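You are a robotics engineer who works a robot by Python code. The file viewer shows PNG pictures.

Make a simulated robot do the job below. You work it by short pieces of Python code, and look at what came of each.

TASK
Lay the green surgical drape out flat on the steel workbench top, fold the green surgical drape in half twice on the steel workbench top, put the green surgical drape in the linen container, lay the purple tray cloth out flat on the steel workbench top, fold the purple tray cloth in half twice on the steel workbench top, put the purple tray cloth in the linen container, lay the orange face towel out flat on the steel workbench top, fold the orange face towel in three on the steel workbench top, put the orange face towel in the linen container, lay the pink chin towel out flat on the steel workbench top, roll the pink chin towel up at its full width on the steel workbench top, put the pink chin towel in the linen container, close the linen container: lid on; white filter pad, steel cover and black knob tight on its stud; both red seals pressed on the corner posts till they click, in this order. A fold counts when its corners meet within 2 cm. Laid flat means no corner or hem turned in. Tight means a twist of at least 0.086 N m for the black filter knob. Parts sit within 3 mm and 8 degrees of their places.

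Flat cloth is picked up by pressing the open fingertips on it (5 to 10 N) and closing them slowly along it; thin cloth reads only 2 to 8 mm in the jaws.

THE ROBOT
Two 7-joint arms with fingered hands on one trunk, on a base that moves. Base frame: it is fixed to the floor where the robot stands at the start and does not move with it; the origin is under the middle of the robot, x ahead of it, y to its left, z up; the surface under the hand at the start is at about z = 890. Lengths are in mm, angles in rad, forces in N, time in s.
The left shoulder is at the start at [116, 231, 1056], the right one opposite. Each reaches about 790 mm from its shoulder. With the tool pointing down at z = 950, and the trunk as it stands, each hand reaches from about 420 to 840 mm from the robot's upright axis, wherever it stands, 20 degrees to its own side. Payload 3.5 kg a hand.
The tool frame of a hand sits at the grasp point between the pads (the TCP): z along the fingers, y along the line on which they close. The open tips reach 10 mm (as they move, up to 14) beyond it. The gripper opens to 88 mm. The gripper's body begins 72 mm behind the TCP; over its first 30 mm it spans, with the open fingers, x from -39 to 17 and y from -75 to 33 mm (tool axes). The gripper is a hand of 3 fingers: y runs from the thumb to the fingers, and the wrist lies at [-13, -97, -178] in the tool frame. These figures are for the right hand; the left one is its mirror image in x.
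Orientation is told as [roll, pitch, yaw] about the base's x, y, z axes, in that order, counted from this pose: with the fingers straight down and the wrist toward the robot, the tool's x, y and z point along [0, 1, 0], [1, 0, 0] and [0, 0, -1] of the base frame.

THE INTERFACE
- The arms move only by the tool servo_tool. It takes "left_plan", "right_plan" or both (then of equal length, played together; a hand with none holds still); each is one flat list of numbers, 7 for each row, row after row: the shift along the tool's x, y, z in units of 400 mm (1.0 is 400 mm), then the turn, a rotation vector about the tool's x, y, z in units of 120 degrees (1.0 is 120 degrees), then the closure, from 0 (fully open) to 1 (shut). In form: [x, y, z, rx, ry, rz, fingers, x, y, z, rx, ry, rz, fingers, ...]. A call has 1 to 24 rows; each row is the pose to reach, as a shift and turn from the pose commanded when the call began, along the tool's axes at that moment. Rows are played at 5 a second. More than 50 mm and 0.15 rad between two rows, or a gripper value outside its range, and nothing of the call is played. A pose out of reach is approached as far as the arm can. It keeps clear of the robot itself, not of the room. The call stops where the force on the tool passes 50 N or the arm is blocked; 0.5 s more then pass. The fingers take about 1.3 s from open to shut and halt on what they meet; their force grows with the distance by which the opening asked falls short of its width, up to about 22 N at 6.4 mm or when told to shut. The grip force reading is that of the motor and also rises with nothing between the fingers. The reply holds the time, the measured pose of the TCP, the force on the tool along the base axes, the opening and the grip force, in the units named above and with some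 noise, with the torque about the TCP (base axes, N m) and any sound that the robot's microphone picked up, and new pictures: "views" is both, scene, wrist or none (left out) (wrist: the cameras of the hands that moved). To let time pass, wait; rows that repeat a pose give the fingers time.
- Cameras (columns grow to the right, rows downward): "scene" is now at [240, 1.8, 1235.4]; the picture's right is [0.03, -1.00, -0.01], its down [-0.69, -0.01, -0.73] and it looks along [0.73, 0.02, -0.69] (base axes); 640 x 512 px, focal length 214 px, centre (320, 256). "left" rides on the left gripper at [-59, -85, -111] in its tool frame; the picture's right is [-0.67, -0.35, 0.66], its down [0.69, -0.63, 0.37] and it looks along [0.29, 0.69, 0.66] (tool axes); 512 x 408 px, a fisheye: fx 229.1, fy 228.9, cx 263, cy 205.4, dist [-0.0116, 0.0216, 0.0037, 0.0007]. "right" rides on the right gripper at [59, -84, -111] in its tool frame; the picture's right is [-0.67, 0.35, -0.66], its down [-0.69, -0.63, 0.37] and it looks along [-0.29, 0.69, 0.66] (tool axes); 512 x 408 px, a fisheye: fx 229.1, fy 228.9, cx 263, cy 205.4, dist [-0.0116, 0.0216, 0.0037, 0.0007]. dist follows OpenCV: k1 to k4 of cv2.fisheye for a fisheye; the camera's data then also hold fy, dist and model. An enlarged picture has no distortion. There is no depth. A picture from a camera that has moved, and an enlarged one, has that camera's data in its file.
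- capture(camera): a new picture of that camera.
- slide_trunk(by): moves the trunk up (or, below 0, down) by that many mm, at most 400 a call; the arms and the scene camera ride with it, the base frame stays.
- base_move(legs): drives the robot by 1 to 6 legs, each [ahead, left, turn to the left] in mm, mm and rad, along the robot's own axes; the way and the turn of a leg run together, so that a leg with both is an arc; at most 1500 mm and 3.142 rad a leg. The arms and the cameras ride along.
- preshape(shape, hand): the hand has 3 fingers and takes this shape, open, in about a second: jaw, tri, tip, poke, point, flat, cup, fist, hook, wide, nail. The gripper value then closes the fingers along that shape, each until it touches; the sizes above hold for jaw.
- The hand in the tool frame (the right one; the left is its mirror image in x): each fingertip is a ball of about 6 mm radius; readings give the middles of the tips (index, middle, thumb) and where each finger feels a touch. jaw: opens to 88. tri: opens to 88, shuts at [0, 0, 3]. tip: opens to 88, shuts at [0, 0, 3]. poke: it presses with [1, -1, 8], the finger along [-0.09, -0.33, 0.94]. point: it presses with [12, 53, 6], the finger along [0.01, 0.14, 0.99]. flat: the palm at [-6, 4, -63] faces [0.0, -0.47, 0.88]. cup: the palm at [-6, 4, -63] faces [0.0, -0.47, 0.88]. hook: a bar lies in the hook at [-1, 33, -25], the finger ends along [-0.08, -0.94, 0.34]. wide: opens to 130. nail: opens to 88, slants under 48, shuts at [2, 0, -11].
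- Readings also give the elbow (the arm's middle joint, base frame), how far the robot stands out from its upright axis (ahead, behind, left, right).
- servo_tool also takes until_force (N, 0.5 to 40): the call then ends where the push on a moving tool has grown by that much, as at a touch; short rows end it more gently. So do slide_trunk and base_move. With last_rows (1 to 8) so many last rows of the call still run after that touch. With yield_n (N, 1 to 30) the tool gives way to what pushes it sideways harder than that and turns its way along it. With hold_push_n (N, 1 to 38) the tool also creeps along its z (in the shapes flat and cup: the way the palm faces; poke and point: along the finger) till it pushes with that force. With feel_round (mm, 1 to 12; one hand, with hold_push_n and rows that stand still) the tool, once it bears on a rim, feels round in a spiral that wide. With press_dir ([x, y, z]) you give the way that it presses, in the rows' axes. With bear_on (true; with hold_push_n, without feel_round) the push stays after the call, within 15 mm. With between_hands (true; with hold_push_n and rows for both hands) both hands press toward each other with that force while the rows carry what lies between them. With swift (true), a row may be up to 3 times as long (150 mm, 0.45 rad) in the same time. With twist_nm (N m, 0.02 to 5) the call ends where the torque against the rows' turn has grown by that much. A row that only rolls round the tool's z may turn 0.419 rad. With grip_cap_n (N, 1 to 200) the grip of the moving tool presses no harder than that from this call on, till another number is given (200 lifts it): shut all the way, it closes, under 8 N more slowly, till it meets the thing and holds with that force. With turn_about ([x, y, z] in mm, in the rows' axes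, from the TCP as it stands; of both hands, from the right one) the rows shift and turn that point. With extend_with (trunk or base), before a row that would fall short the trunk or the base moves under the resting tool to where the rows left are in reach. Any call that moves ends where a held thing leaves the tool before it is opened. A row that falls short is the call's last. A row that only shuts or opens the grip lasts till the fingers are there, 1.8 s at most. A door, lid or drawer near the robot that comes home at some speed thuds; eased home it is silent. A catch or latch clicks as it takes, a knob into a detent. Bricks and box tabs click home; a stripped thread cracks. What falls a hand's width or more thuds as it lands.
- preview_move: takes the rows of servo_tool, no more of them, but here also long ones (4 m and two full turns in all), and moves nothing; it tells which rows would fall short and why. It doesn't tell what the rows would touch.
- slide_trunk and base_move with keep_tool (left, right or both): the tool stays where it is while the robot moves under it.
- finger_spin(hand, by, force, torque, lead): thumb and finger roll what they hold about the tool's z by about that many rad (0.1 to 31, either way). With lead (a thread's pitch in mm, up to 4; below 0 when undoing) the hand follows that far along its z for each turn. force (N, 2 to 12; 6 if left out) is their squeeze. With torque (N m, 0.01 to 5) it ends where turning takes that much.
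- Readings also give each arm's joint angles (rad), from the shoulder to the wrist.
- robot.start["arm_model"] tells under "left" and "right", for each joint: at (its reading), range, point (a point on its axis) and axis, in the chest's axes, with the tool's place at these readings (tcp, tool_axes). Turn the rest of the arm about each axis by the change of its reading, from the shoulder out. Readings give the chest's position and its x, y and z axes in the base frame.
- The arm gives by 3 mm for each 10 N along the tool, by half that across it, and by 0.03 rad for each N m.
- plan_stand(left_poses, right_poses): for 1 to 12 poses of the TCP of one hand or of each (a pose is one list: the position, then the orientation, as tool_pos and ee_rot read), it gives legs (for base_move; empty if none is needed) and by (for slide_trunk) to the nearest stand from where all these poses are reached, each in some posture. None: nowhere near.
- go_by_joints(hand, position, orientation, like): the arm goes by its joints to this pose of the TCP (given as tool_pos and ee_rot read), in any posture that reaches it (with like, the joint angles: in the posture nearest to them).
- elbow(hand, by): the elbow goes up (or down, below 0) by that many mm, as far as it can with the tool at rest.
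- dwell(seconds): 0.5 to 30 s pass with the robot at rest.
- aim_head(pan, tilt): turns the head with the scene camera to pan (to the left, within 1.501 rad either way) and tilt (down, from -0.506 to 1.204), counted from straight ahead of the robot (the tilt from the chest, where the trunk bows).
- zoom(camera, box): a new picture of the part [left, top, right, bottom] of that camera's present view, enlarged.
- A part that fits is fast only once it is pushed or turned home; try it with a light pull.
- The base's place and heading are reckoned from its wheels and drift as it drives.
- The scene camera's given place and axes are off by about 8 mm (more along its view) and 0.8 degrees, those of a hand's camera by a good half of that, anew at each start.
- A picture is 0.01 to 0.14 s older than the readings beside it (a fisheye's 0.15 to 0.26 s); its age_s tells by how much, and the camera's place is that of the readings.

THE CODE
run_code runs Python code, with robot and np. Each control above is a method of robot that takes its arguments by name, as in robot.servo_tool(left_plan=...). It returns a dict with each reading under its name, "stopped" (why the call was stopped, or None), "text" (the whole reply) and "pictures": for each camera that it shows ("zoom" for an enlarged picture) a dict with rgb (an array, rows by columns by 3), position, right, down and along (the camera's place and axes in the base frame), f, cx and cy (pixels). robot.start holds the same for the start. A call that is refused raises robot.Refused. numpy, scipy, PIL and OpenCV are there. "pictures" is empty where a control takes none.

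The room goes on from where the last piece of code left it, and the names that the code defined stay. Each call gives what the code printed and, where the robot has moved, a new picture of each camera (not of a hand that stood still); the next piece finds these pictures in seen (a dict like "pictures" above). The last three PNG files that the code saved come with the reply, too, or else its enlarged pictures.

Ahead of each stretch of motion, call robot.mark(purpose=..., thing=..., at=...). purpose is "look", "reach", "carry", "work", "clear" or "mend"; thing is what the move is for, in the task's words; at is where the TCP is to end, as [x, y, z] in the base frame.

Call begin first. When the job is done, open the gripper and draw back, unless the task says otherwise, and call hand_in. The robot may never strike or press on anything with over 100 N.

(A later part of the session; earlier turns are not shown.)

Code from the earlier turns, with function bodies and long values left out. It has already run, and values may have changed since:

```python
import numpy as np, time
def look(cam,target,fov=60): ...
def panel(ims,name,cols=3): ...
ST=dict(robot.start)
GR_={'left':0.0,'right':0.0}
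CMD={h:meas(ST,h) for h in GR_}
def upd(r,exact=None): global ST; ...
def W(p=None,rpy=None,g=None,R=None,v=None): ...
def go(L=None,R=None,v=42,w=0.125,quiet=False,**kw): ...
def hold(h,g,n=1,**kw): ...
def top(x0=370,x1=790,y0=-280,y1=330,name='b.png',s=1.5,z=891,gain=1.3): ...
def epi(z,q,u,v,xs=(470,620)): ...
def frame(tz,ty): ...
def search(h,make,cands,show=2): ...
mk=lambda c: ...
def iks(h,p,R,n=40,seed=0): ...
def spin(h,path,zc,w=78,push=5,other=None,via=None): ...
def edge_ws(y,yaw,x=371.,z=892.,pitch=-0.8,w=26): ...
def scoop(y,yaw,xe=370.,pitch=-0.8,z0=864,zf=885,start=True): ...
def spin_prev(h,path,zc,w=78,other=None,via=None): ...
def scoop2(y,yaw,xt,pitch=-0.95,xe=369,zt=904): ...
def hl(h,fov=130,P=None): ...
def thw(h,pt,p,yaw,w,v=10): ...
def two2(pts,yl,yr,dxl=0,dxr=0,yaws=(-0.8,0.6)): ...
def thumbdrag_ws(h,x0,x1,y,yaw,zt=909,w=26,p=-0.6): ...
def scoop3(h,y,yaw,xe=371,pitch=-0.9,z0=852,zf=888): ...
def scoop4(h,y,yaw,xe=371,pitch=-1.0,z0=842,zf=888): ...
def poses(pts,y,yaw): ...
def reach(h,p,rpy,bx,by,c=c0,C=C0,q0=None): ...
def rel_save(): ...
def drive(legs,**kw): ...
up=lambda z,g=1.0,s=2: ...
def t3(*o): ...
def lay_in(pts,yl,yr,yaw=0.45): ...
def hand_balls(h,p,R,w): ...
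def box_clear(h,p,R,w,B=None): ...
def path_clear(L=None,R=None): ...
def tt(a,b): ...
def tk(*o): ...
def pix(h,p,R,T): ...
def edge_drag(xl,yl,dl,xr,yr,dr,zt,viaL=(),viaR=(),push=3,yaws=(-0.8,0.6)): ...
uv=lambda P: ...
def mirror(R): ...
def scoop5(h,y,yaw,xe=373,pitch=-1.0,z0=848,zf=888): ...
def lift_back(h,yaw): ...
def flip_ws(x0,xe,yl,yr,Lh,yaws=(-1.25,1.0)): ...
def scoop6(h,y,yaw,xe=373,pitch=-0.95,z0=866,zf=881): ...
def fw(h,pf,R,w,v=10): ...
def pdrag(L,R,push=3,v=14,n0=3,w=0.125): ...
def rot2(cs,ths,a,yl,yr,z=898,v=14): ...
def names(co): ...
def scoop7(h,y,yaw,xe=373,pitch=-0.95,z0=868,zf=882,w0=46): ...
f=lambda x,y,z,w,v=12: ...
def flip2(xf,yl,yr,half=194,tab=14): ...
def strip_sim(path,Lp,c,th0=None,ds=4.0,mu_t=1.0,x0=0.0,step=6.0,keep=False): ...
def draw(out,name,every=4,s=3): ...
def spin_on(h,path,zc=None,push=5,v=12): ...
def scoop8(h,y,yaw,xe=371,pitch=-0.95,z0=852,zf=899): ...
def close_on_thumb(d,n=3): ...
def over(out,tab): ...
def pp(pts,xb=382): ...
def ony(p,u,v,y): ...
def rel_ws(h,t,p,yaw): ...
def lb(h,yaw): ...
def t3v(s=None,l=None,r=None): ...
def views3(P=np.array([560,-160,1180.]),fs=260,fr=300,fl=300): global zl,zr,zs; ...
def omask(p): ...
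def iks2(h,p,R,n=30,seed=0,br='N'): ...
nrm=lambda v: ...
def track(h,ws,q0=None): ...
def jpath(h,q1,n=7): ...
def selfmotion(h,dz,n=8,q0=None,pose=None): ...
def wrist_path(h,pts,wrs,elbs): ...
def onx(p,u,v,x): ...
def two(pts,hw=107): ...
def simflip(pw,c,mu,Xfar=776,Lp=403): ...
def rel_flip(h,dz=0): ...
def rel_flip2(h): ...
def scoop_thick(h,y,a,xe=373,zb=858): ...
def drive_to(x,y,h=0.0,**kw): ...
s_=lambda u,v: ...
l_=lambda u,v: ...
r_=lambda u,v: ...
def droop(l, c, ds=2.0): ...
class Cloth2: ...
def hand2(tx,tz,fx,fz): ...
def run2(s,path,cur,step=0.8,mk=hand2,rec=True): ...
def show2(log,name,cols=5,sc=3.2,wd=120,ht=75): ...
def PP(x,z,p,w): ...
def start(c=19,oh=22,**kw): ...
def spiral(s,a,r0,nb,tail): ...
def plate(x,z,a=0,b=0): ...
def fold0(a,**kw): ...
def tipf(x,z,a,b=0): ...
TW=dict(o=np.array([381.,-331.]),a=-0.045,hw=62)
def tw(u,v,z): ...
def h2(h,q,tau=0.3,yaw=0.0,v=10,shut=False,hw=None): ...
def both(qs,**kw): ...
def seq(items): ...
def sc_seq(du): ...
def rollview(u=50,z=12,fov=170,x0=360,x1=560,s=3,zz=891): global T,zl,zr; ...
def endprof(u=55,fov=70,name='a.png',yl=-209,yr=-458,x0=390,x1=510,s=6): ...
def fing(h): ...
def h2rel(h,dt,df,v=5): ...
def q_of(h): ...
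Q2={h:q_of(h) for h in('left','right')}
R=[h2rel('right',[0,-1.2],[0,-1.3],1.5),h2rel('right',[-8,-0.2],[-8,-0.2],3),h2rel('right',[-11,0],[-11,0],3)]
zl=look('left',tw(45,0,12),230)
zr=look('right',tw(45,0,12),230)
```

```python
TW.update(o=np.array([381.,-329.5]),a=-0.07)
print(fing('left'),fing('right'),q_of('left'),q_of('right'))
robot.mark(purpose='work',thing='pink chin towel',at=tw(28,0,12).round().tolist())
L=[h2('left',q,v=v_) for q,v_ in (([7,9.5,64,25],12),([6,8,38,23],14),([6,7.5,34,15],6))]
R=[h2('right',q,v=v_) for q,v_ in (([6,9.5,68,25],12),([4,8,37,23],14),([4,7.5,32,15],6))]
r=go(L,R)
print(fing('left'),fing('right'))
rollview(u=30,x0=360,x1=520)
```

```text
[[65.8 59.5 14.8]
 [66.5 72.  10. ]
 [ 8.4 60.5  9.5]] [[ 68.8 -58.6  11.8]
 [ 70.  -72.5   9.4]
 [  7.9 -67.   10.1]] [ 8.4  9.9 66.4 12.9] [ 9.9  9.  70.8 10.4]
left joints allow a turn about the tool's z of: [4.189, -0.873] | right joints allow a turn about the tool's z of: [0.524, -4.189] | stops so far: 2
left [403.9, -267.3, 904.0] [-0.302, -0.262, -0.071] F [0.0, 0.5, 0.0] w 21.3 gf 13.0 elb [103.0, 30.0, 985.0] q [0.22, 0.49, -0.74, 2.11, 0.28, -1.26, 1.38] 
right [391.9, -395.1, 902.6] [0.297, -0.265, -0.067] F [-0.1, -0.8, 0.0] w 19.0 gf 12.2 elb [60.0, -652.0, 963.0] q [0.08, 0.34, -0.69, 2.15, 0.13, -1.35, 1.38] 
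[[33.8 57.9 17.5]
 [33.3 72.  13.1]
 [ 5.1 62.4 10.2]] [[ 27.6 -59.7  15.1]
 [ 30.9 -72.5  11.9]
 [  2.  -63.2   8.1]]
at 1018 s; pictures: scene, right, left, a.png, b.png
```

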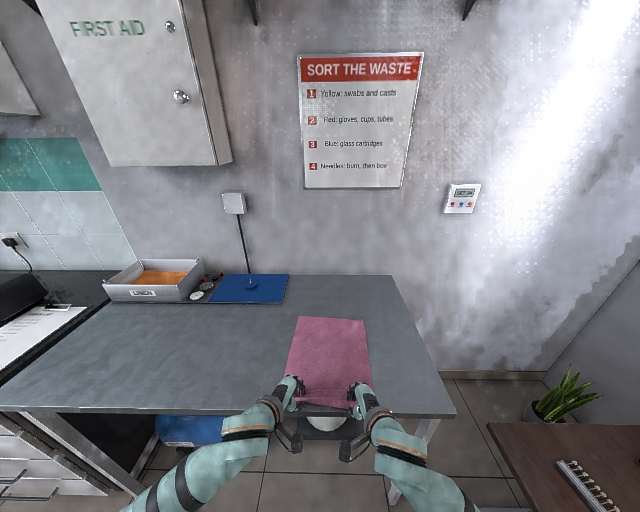

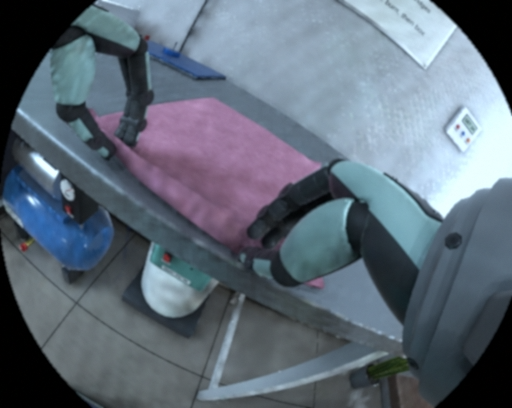

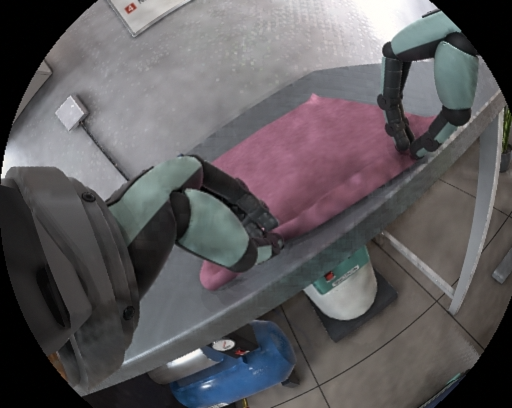

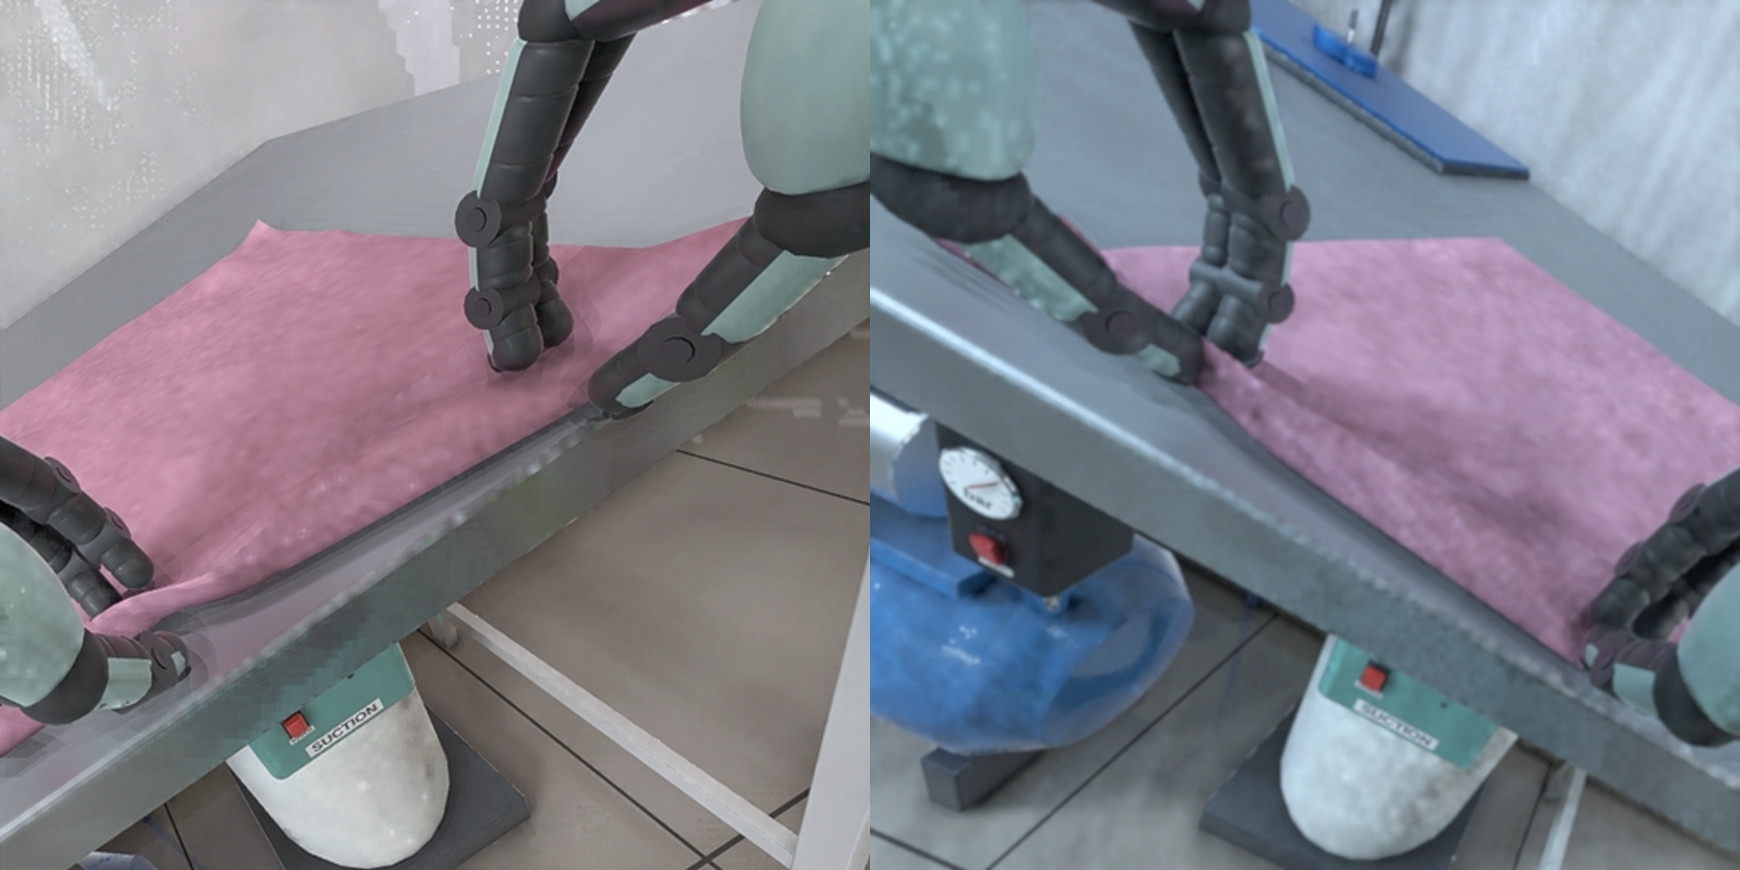

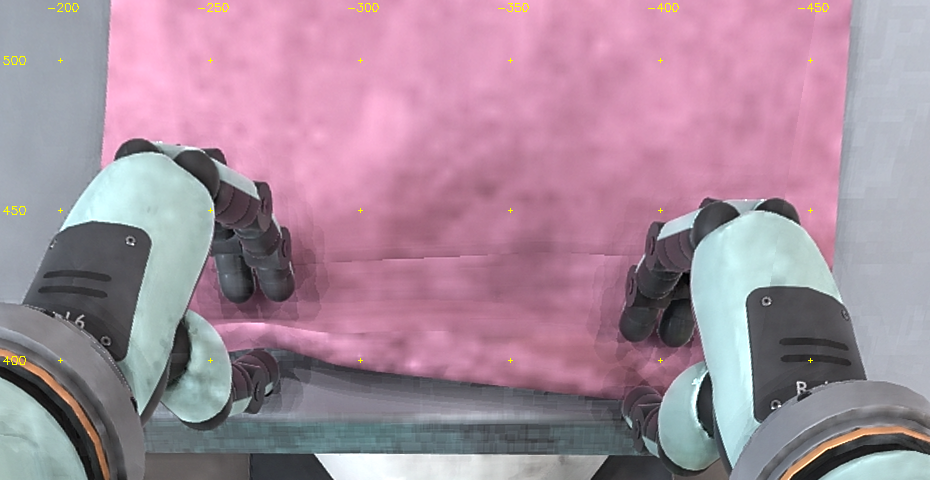

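```python
a1=look('left',tw(20,64,12),110);a2=look('right',tw(20,64,12),60);a3=look('left',tw(18,-64,12),60);a4=look('right',tw(18,-64,12),110)
panel([up(a,0.7,1.5) for a in (a1,a2,a3,a4)],'a.png',2)
print(ST['left_touch'],ST['right_touch'],ST['left_fingertips'],ST['right_fingertips'])
print(r['text'][:1500])
```

```text
[None, None, [-3.3, -22.7, 9.9]] [None, None, [3.5, -21.5, 9.7]] [[-5.0, 15.4, 3.2], [9.7, 13.8, 2.9], [-0.9, -14.2, 1.5]] [[4.2, 12.1, 3.1], [-9.2, 14.4, 3.1], [0.9, -14.4, 2.1]]
clock: 1017.1
left_tool_pos: [403.9, -267.3, 904.0]
left_ee_rot: [-0.302, -0.262, -0.071]
left_force: [0.0, 0.5, 0.0]
left_torque: [0.02, 0.02, -0.02]
left_grip_width: 21.3
left_grasp_force: 13.0
left_shape: jaw
left_fingertips: [[-5.0, 15.4, 3.2], [9.7, 13.8, 2.9], [-0.9, -14.2, 1.5]]
left_joint angles: [0.215, 0.487, -0.744, 2.114, 0.283, -1.258, 1.379]
left_elbow: [103.3, 29.7, 984.8]
right_tool_pos: [391.9, -395.1, 902.6]
right_ee_rot: [0.297, -0.265, -0.067]
right_force: [-0.1, -0.8, 0.0]
right_torque: [-0.02, 0.02, 0.0]
right_grip_width: 19.0
right_grasp_force: 12.2
right_shape: jaw
right_fingertips: [[4.2, 12.1, 3.1], [-9.2, 14.4, 3.1], [0.9, -14.4, 2.1]]
right_joint angles: [0.082, 0.34, -0.689, 2.147, 0.134, -1.353, 1.375]
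right_elbow: [59.8, -652.1, 962.9]
left joints allow a turn about the tool's z of: [4.189, -0.873]
right joints allow a turn about the tool's z of: [0.524, -4.189]
trunk travel left (down, up): [-328.0, 127.0]
robot x, y, heading: [-0.5, -331.1, -0.004]
stands out: [446.0, 260.0, 433.0, 393.0]
chest position: [-13.5, -328.8, 1253.3]
chest axes: [[0.999, -0.0007, -0.0451], [0.0007, 1.0, 0.0], [0.0451, 0.0, 0.999]]
head pan, tilt: [0.024, 0.473]
stops so far: 2
at 1018 s; pictures: a.png
```

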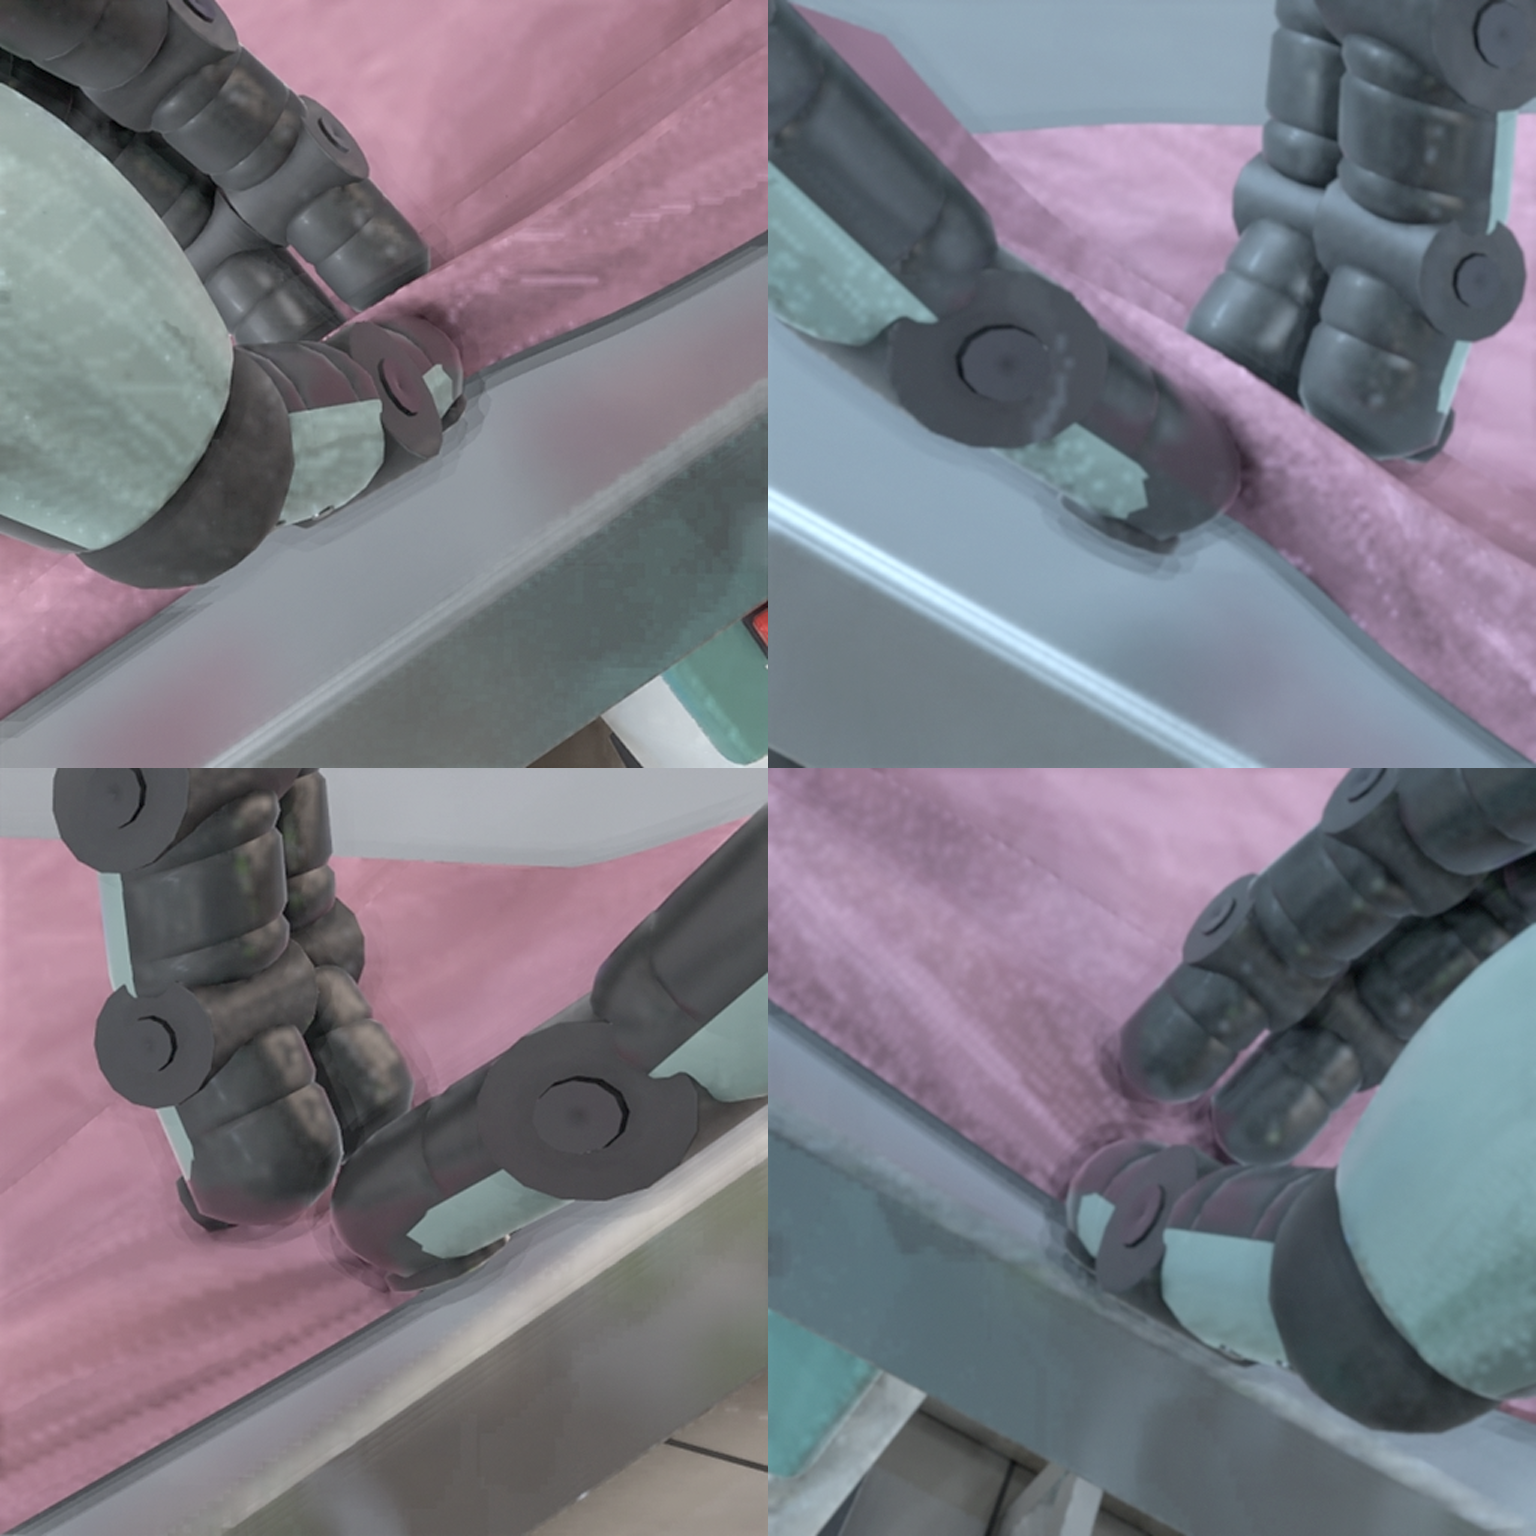

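```python
r=upd(robot.dwell(seconds=0.5))
print(fing('left'),fing('right'))
print({k_:v_ for k_,v_ in r.items() if any(s in k_ for s in('touch','force','width'))})
rollview(u=30,x0=360,x1=520)
```

```text
[[32.3 57.8 17.4]
 [33.6 72.1 13.4]
 [ 4.8 62.6  9.7]] [[ 29.  -59.   18. ]
 [ 30.3 -72.8  14.4]
 [  4.1 -64.7  10.6]]
{'left_force': [0.7, -0.4, 1.6], 'left_mean force': [0.44, -0.4, 1.49], 'left_grip_width': 18.4, 'left_grasp_force': 0.0, 'left_touch': [None, None, [4.6, -16.4, 8.6]], 'right_force': [0.2, 0.5, 2.2], 'right_mean force': [0.66, -0.69, 2.45], 'right_grip_width': 14.7, 'right_grasp_force': 0.0, 'right_touch': [None, None, [-4.6, -14.2, 9.5]]}
at 1018 s; pictures: scene, left, a.png, b.png
```

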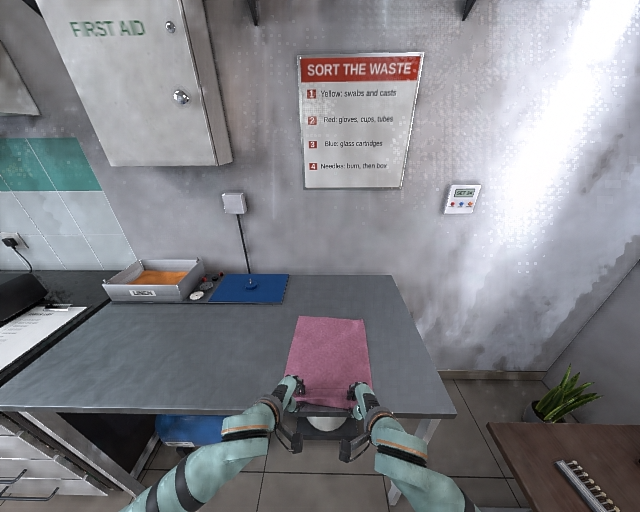

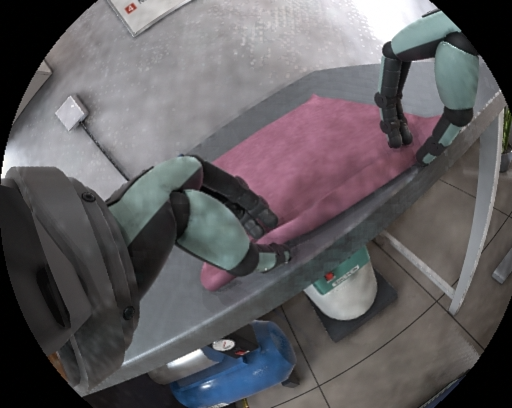

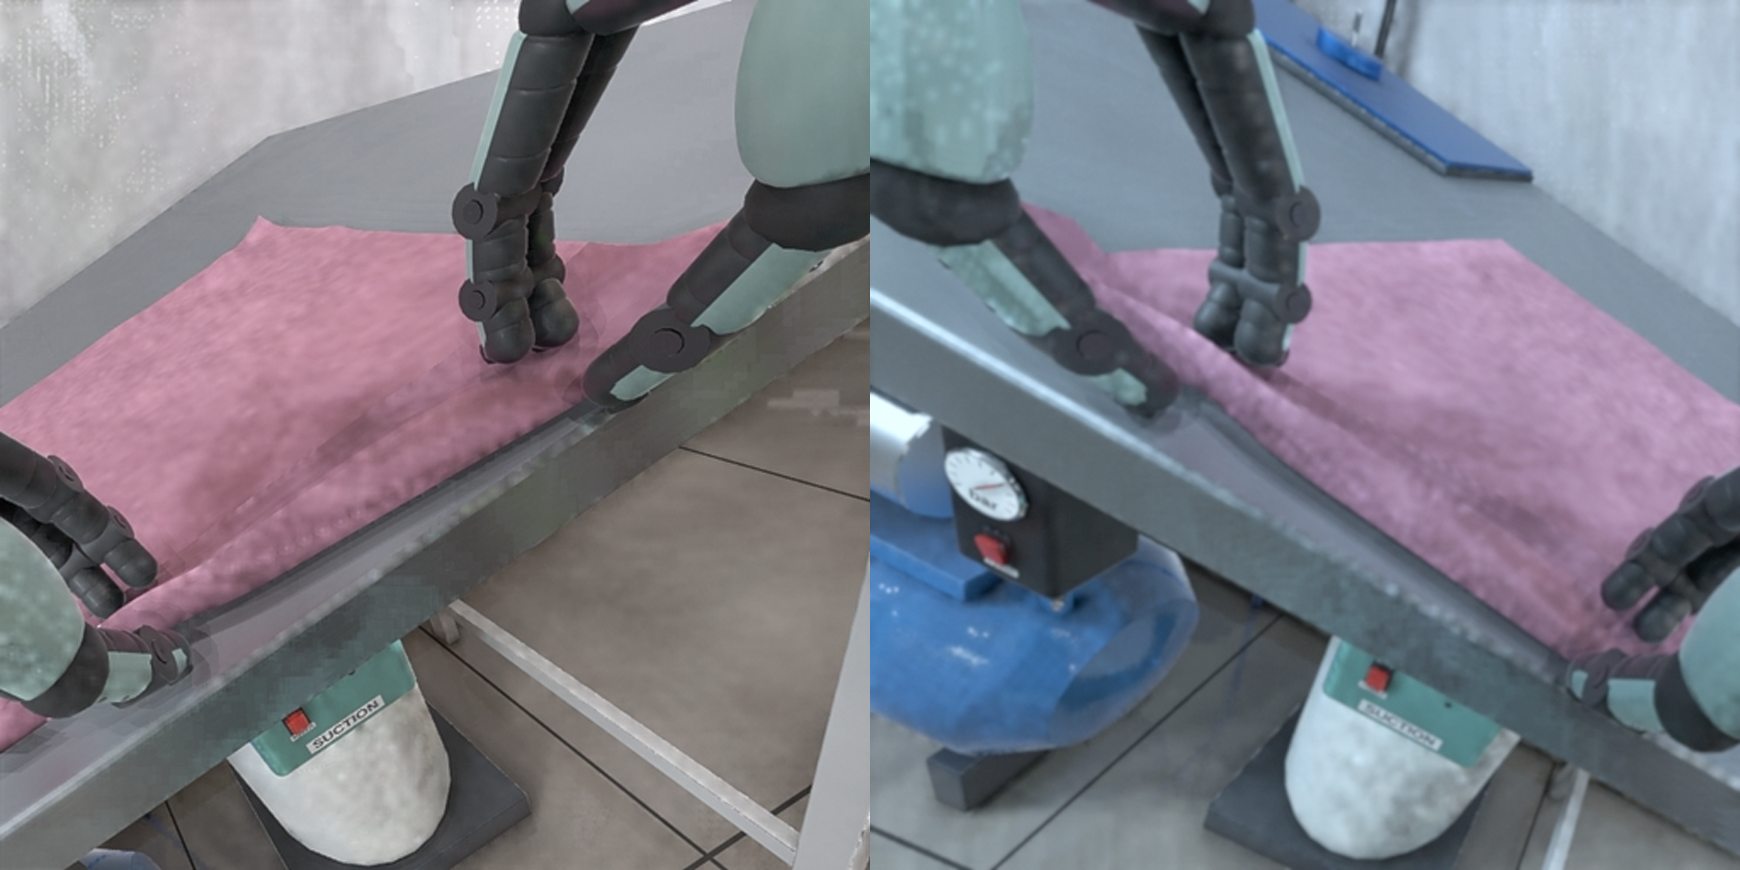

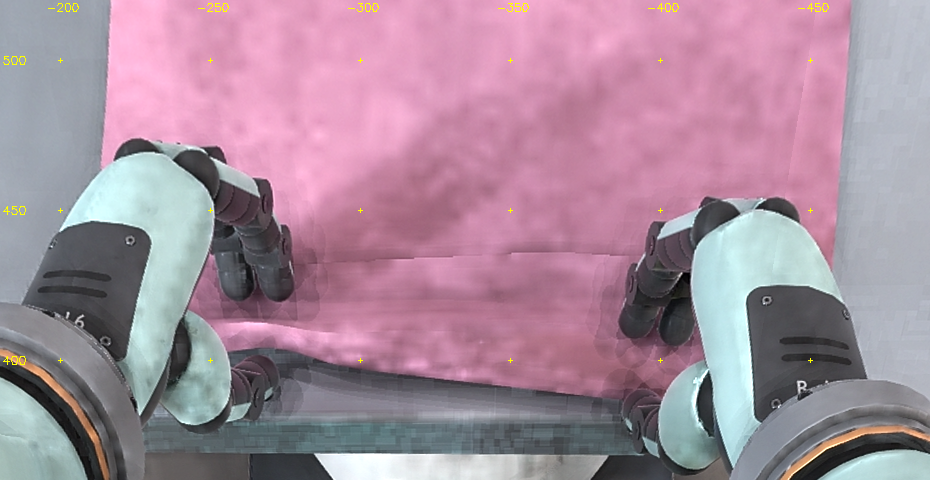

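```python
def h2g(h,q,g,**kw):
    w_=h2(h,q,**kw);w_['g']=g;return w_
gL,gR=GR_['left'],GR_['right']
L=[h2g('left',[7,10,36,14.2],gL,v=5)];R=[h2g('right',[5,10,34,13.8],gR,v=5)]
r=go(L,R);print(fing('left'),fing('right'))
r=hold(3,left=1.0,right=1.0) if False else None
```

```text
left joints allow a turn about the tool's z of: [1.047, -0.873] | right joints allow a turn about the tool's z of: [0.524, -1.222] | stops so far: 2
left [408.1, -266.1, 903.7] [-0.293, -0.14, -0.073] F [0.2, -1.3, 1.7] w 16.4 gf 0.1 elb [119.0, 25.0, 987.0] q [0.27, 0.47, -0.7, 2.09, 0.49, -1.41, 1.38] {'left_touch': [None, None, [4.7, -16.6, 10.0]]}
right [396.4, -395.7, 903.0] [0.303, -0.131, -0.07] F [1.0, -0.5, -0.8] w 16.5 gf 0.0 elb [76.0, -637.0, 960.0] q [0.13, 0.29, -0.61, 2.13, 0.36, -1.51, 1.35] 
[[36.3 59.3 15. ]
 [37.1 73.5 11.1]
 [ 6.9 64.5  9.3]] [[ 34.1 -59.   15. ]
 [ 34.9 -72.8  11.2]
 [  5.4 -65.2   9.5]]
at 1019 s; pictures: scene, right, left
```

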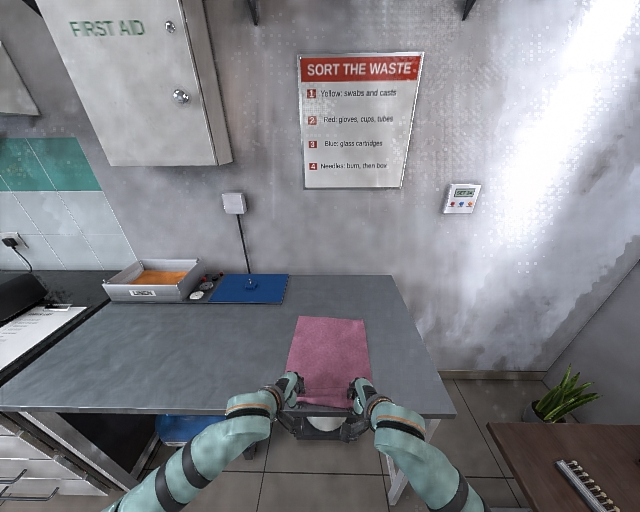

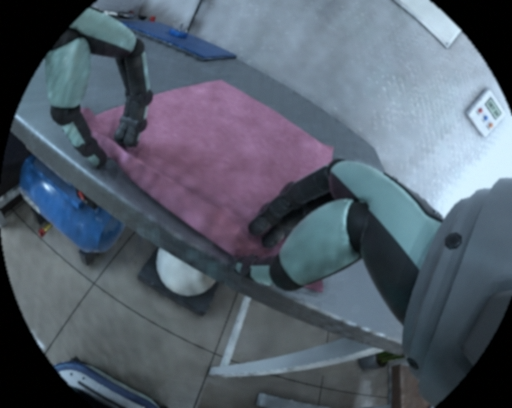

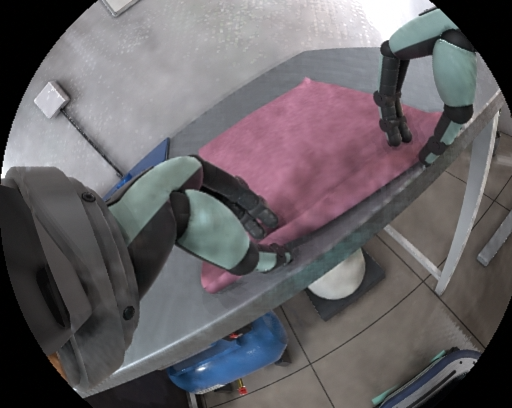

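```python
r=hold(['left','right'],1.0,n=1)
print(fing('left'),fing('right'))
rollview(u=30,x0=360,x1=520)
```

```text
left joints allow a turn about the tool's z of: [1.047, -0.873] | right joints allow a turn about the tool's z of: [0.524, -1.222] | stops so far: 2
left [408.4, -266.8, 903.8] [-0.295, -0.143, -0.074] F [0.0, -1.1, 4.7] w 0.0 gf 0.0 elb [119.0, 25.0, 987.0] q [0.27, 0.47, -0.7, 2.09, 0.49, -1.4, 1.38] 
right [396.9, -396.4, 905.2] [0.303, -0.132, -0.07] F [0.3, 0.1, 3.7] w 0.1 gf 0.1 elb [76.0, -637.0, 960.0] q [0.13, 0.29, -0.61, 2.13, 0.36, -1.51, 1.35] 
[[30.5 58.3 14.1]
 [29.7 72.1  9.9]
 [14.1 63.7  9.7]] [[ 25.1 -60.2  14.7]
 [ 27.3 -72.4   9.8]
 [ 14.2 -65.   12.3]]
at 1021 s; pictures: scene, right, left, a.png, b.png
```

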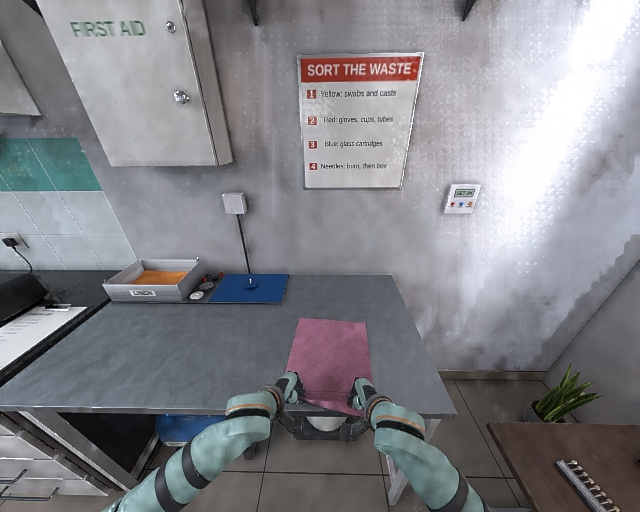

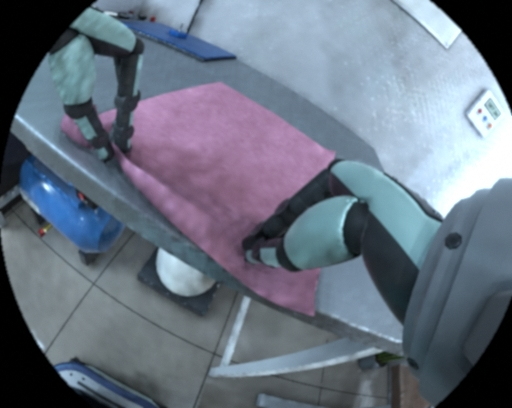

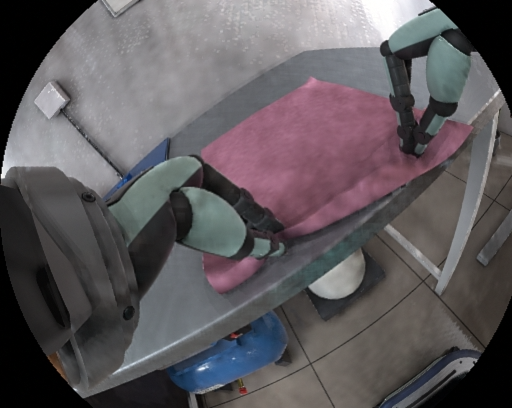

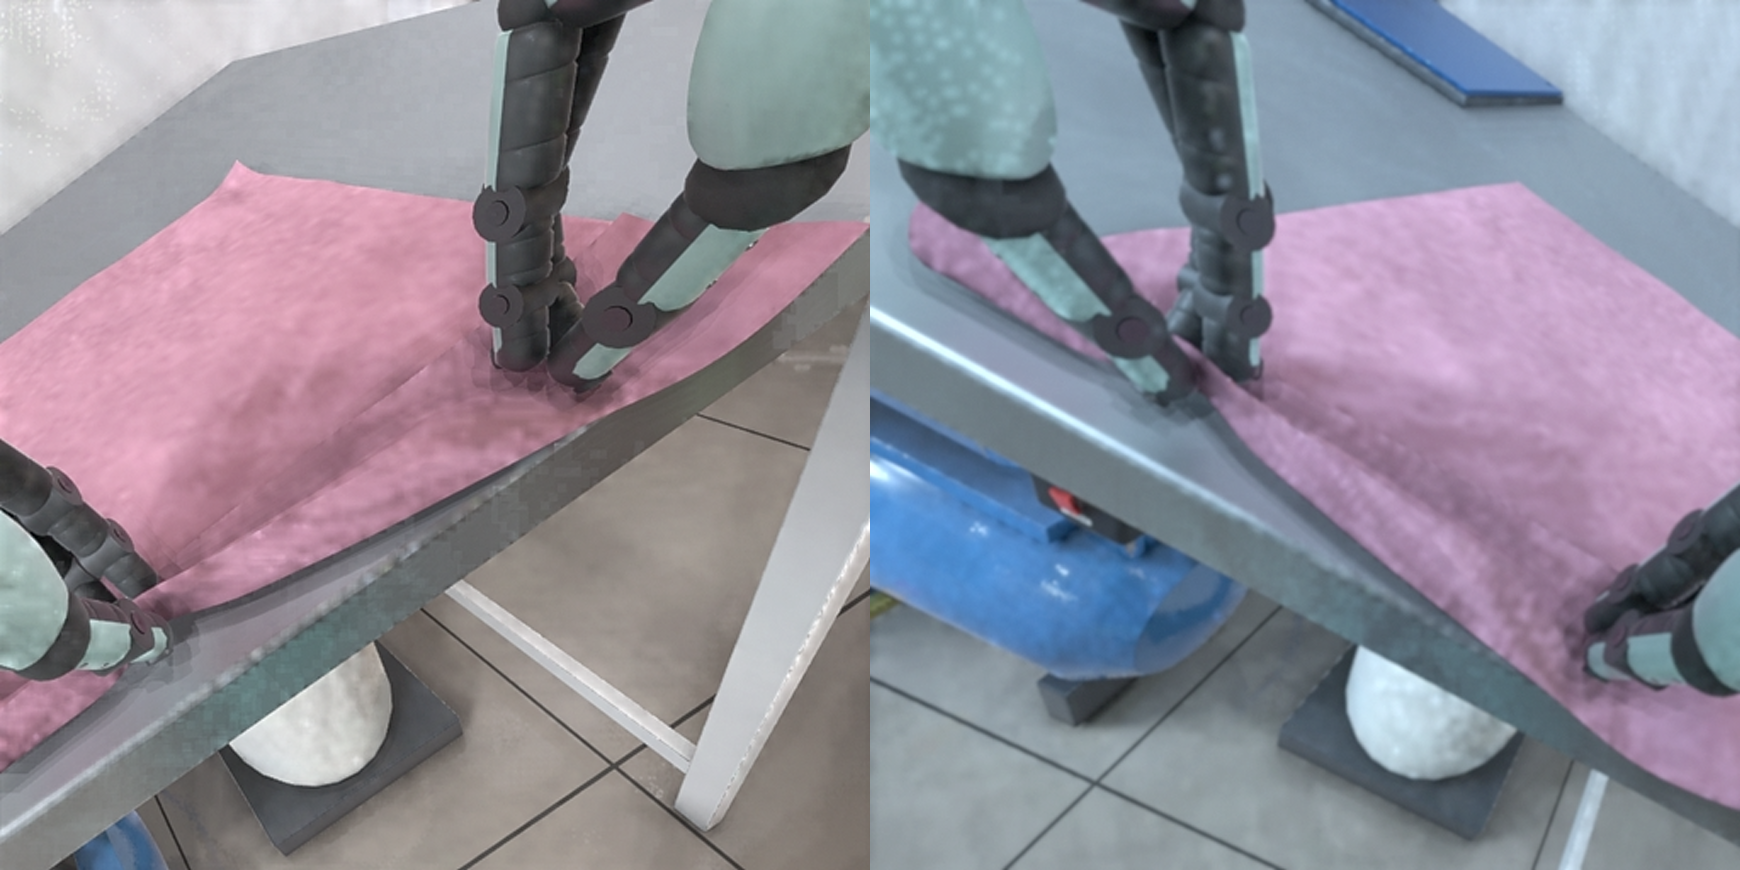

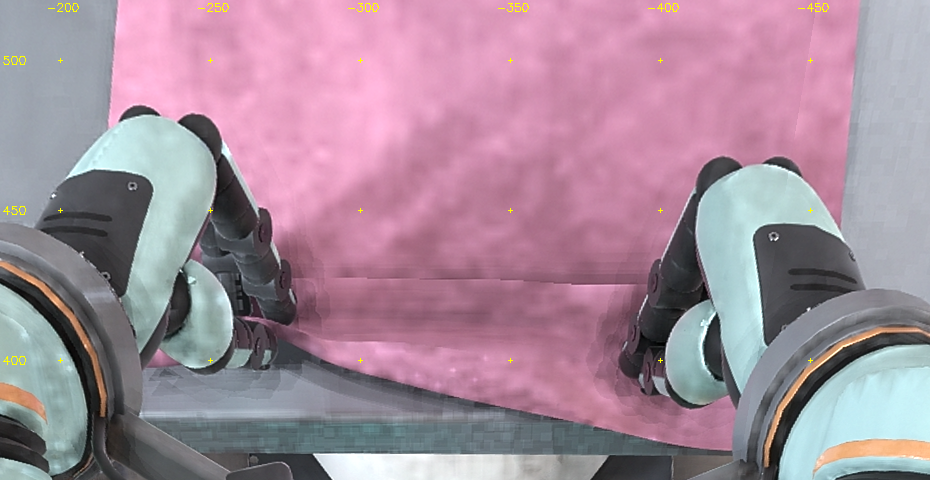

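```python
a1=look('left',tw(20,64,12),130);a2=look('right',tw(20,64,12),70);a3=look('left',tw(12,-70,12),80);a4=look('right',tw(12,-64,12),160)
panel([up(a,0.7,1.5) for a in (a1,a2,a3,a4)],'a.png',2)
T=top(340,760,-500,-170,name='b.png',s=2.5,z=891)
print(ST['left_fingertips'],ST['right_fingertips'])
```

```text
[[-5.3, 7.4, 3.5], [9.0, 6.0, 3.3], [0.3, -9.5, 3.9]] [[4.6, 4.3, 3.6], [-8.6, 5.9, 4.9], [-0.3, -6.8, 3.1]]
at 1021 s; pictures: a.png, b.png
```

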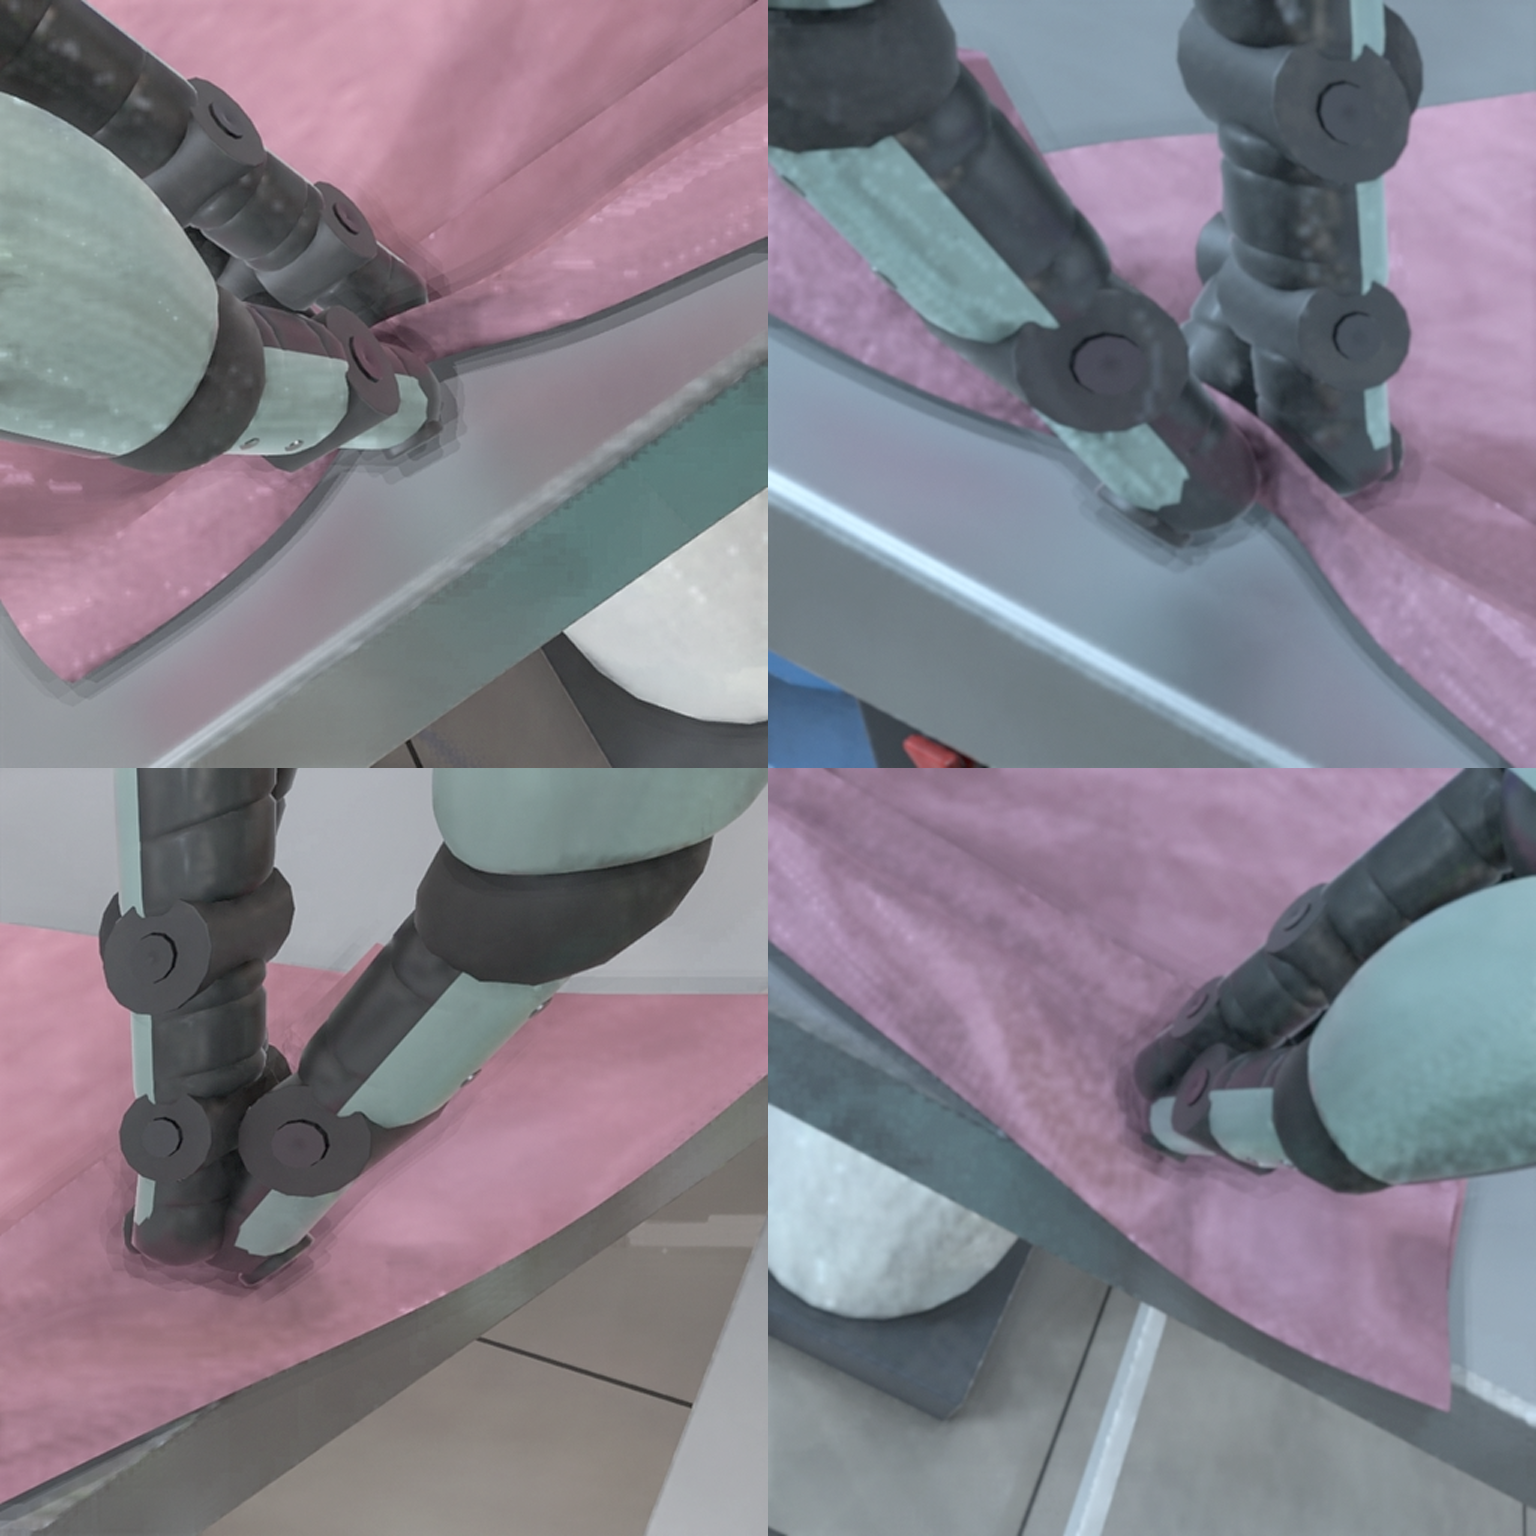

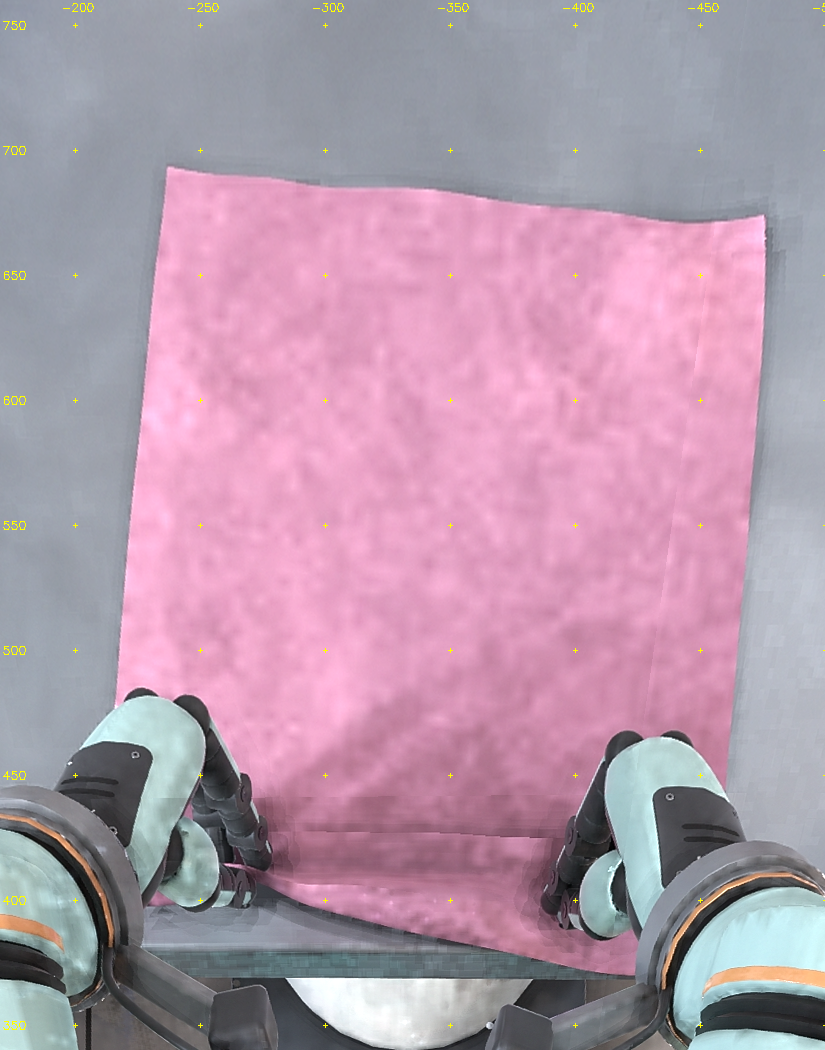

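```python
robot.mark(purpose='work',thing='pink chin towel',at=tw(4,-64,18).round().tolist())
du=np.array([np.cos(TW['a']),np.sin(TW['a']),0])
pL,RL=CMD['left'];pR,RR=CMD['right']
r=go([W(pL-16*du+[0,0,3],R=RL,v=5)],[W(pR-11*du,R=RR,v=5)])
print(fing('left'),fing('right'))
T=top(340,520,-490,-180,name='b.png',s=3,z=891)
a3=look('left',tw(0,-70,8),120);a4=look('right',tw(0,-64,8),180)
panel([up(a,0.7,1.5) for a in (a3,a4)],'a.png',2)
```

```text
left joints allow a turn about the tool's z of: [1.222, -0.873] | right joints allow a turn about the tool's z of: [0.524, -1.396] | stops so far: 2
left [393.3, -263.7, 905.4] [-0.295, -0.142, -0.074] F [-0.4, -1.0, -0.5] w 0.0 gf 13.4 elb [111.0, 31.0, 986.0] q [0.24, 0.48, -0.72, 2.14, 0.47, -1.43, 1.4] 
right [386.2, -393.7, 903.4] [0.303, -0.132, -0.07] F [0.0, 0.9, 2.2] w 0.1 gf 13.4 elb [66.0, -641.0, 958.0] q [0.1, 0.29, -0.62, 2.16, 0.34, -1.52, 1.36] 
[[12.9 59.6 15.2]
 [14.2 74.8 10.5]
 [ 2.5 66.6 11.5]] [[  7.4 -58.8  13.3]
 [ 10.3 -72.6   9.4]
 [  6.9 -65.8   9.9]]
at 1022 s; pictures: scene, right, left, b.png, a.png
```

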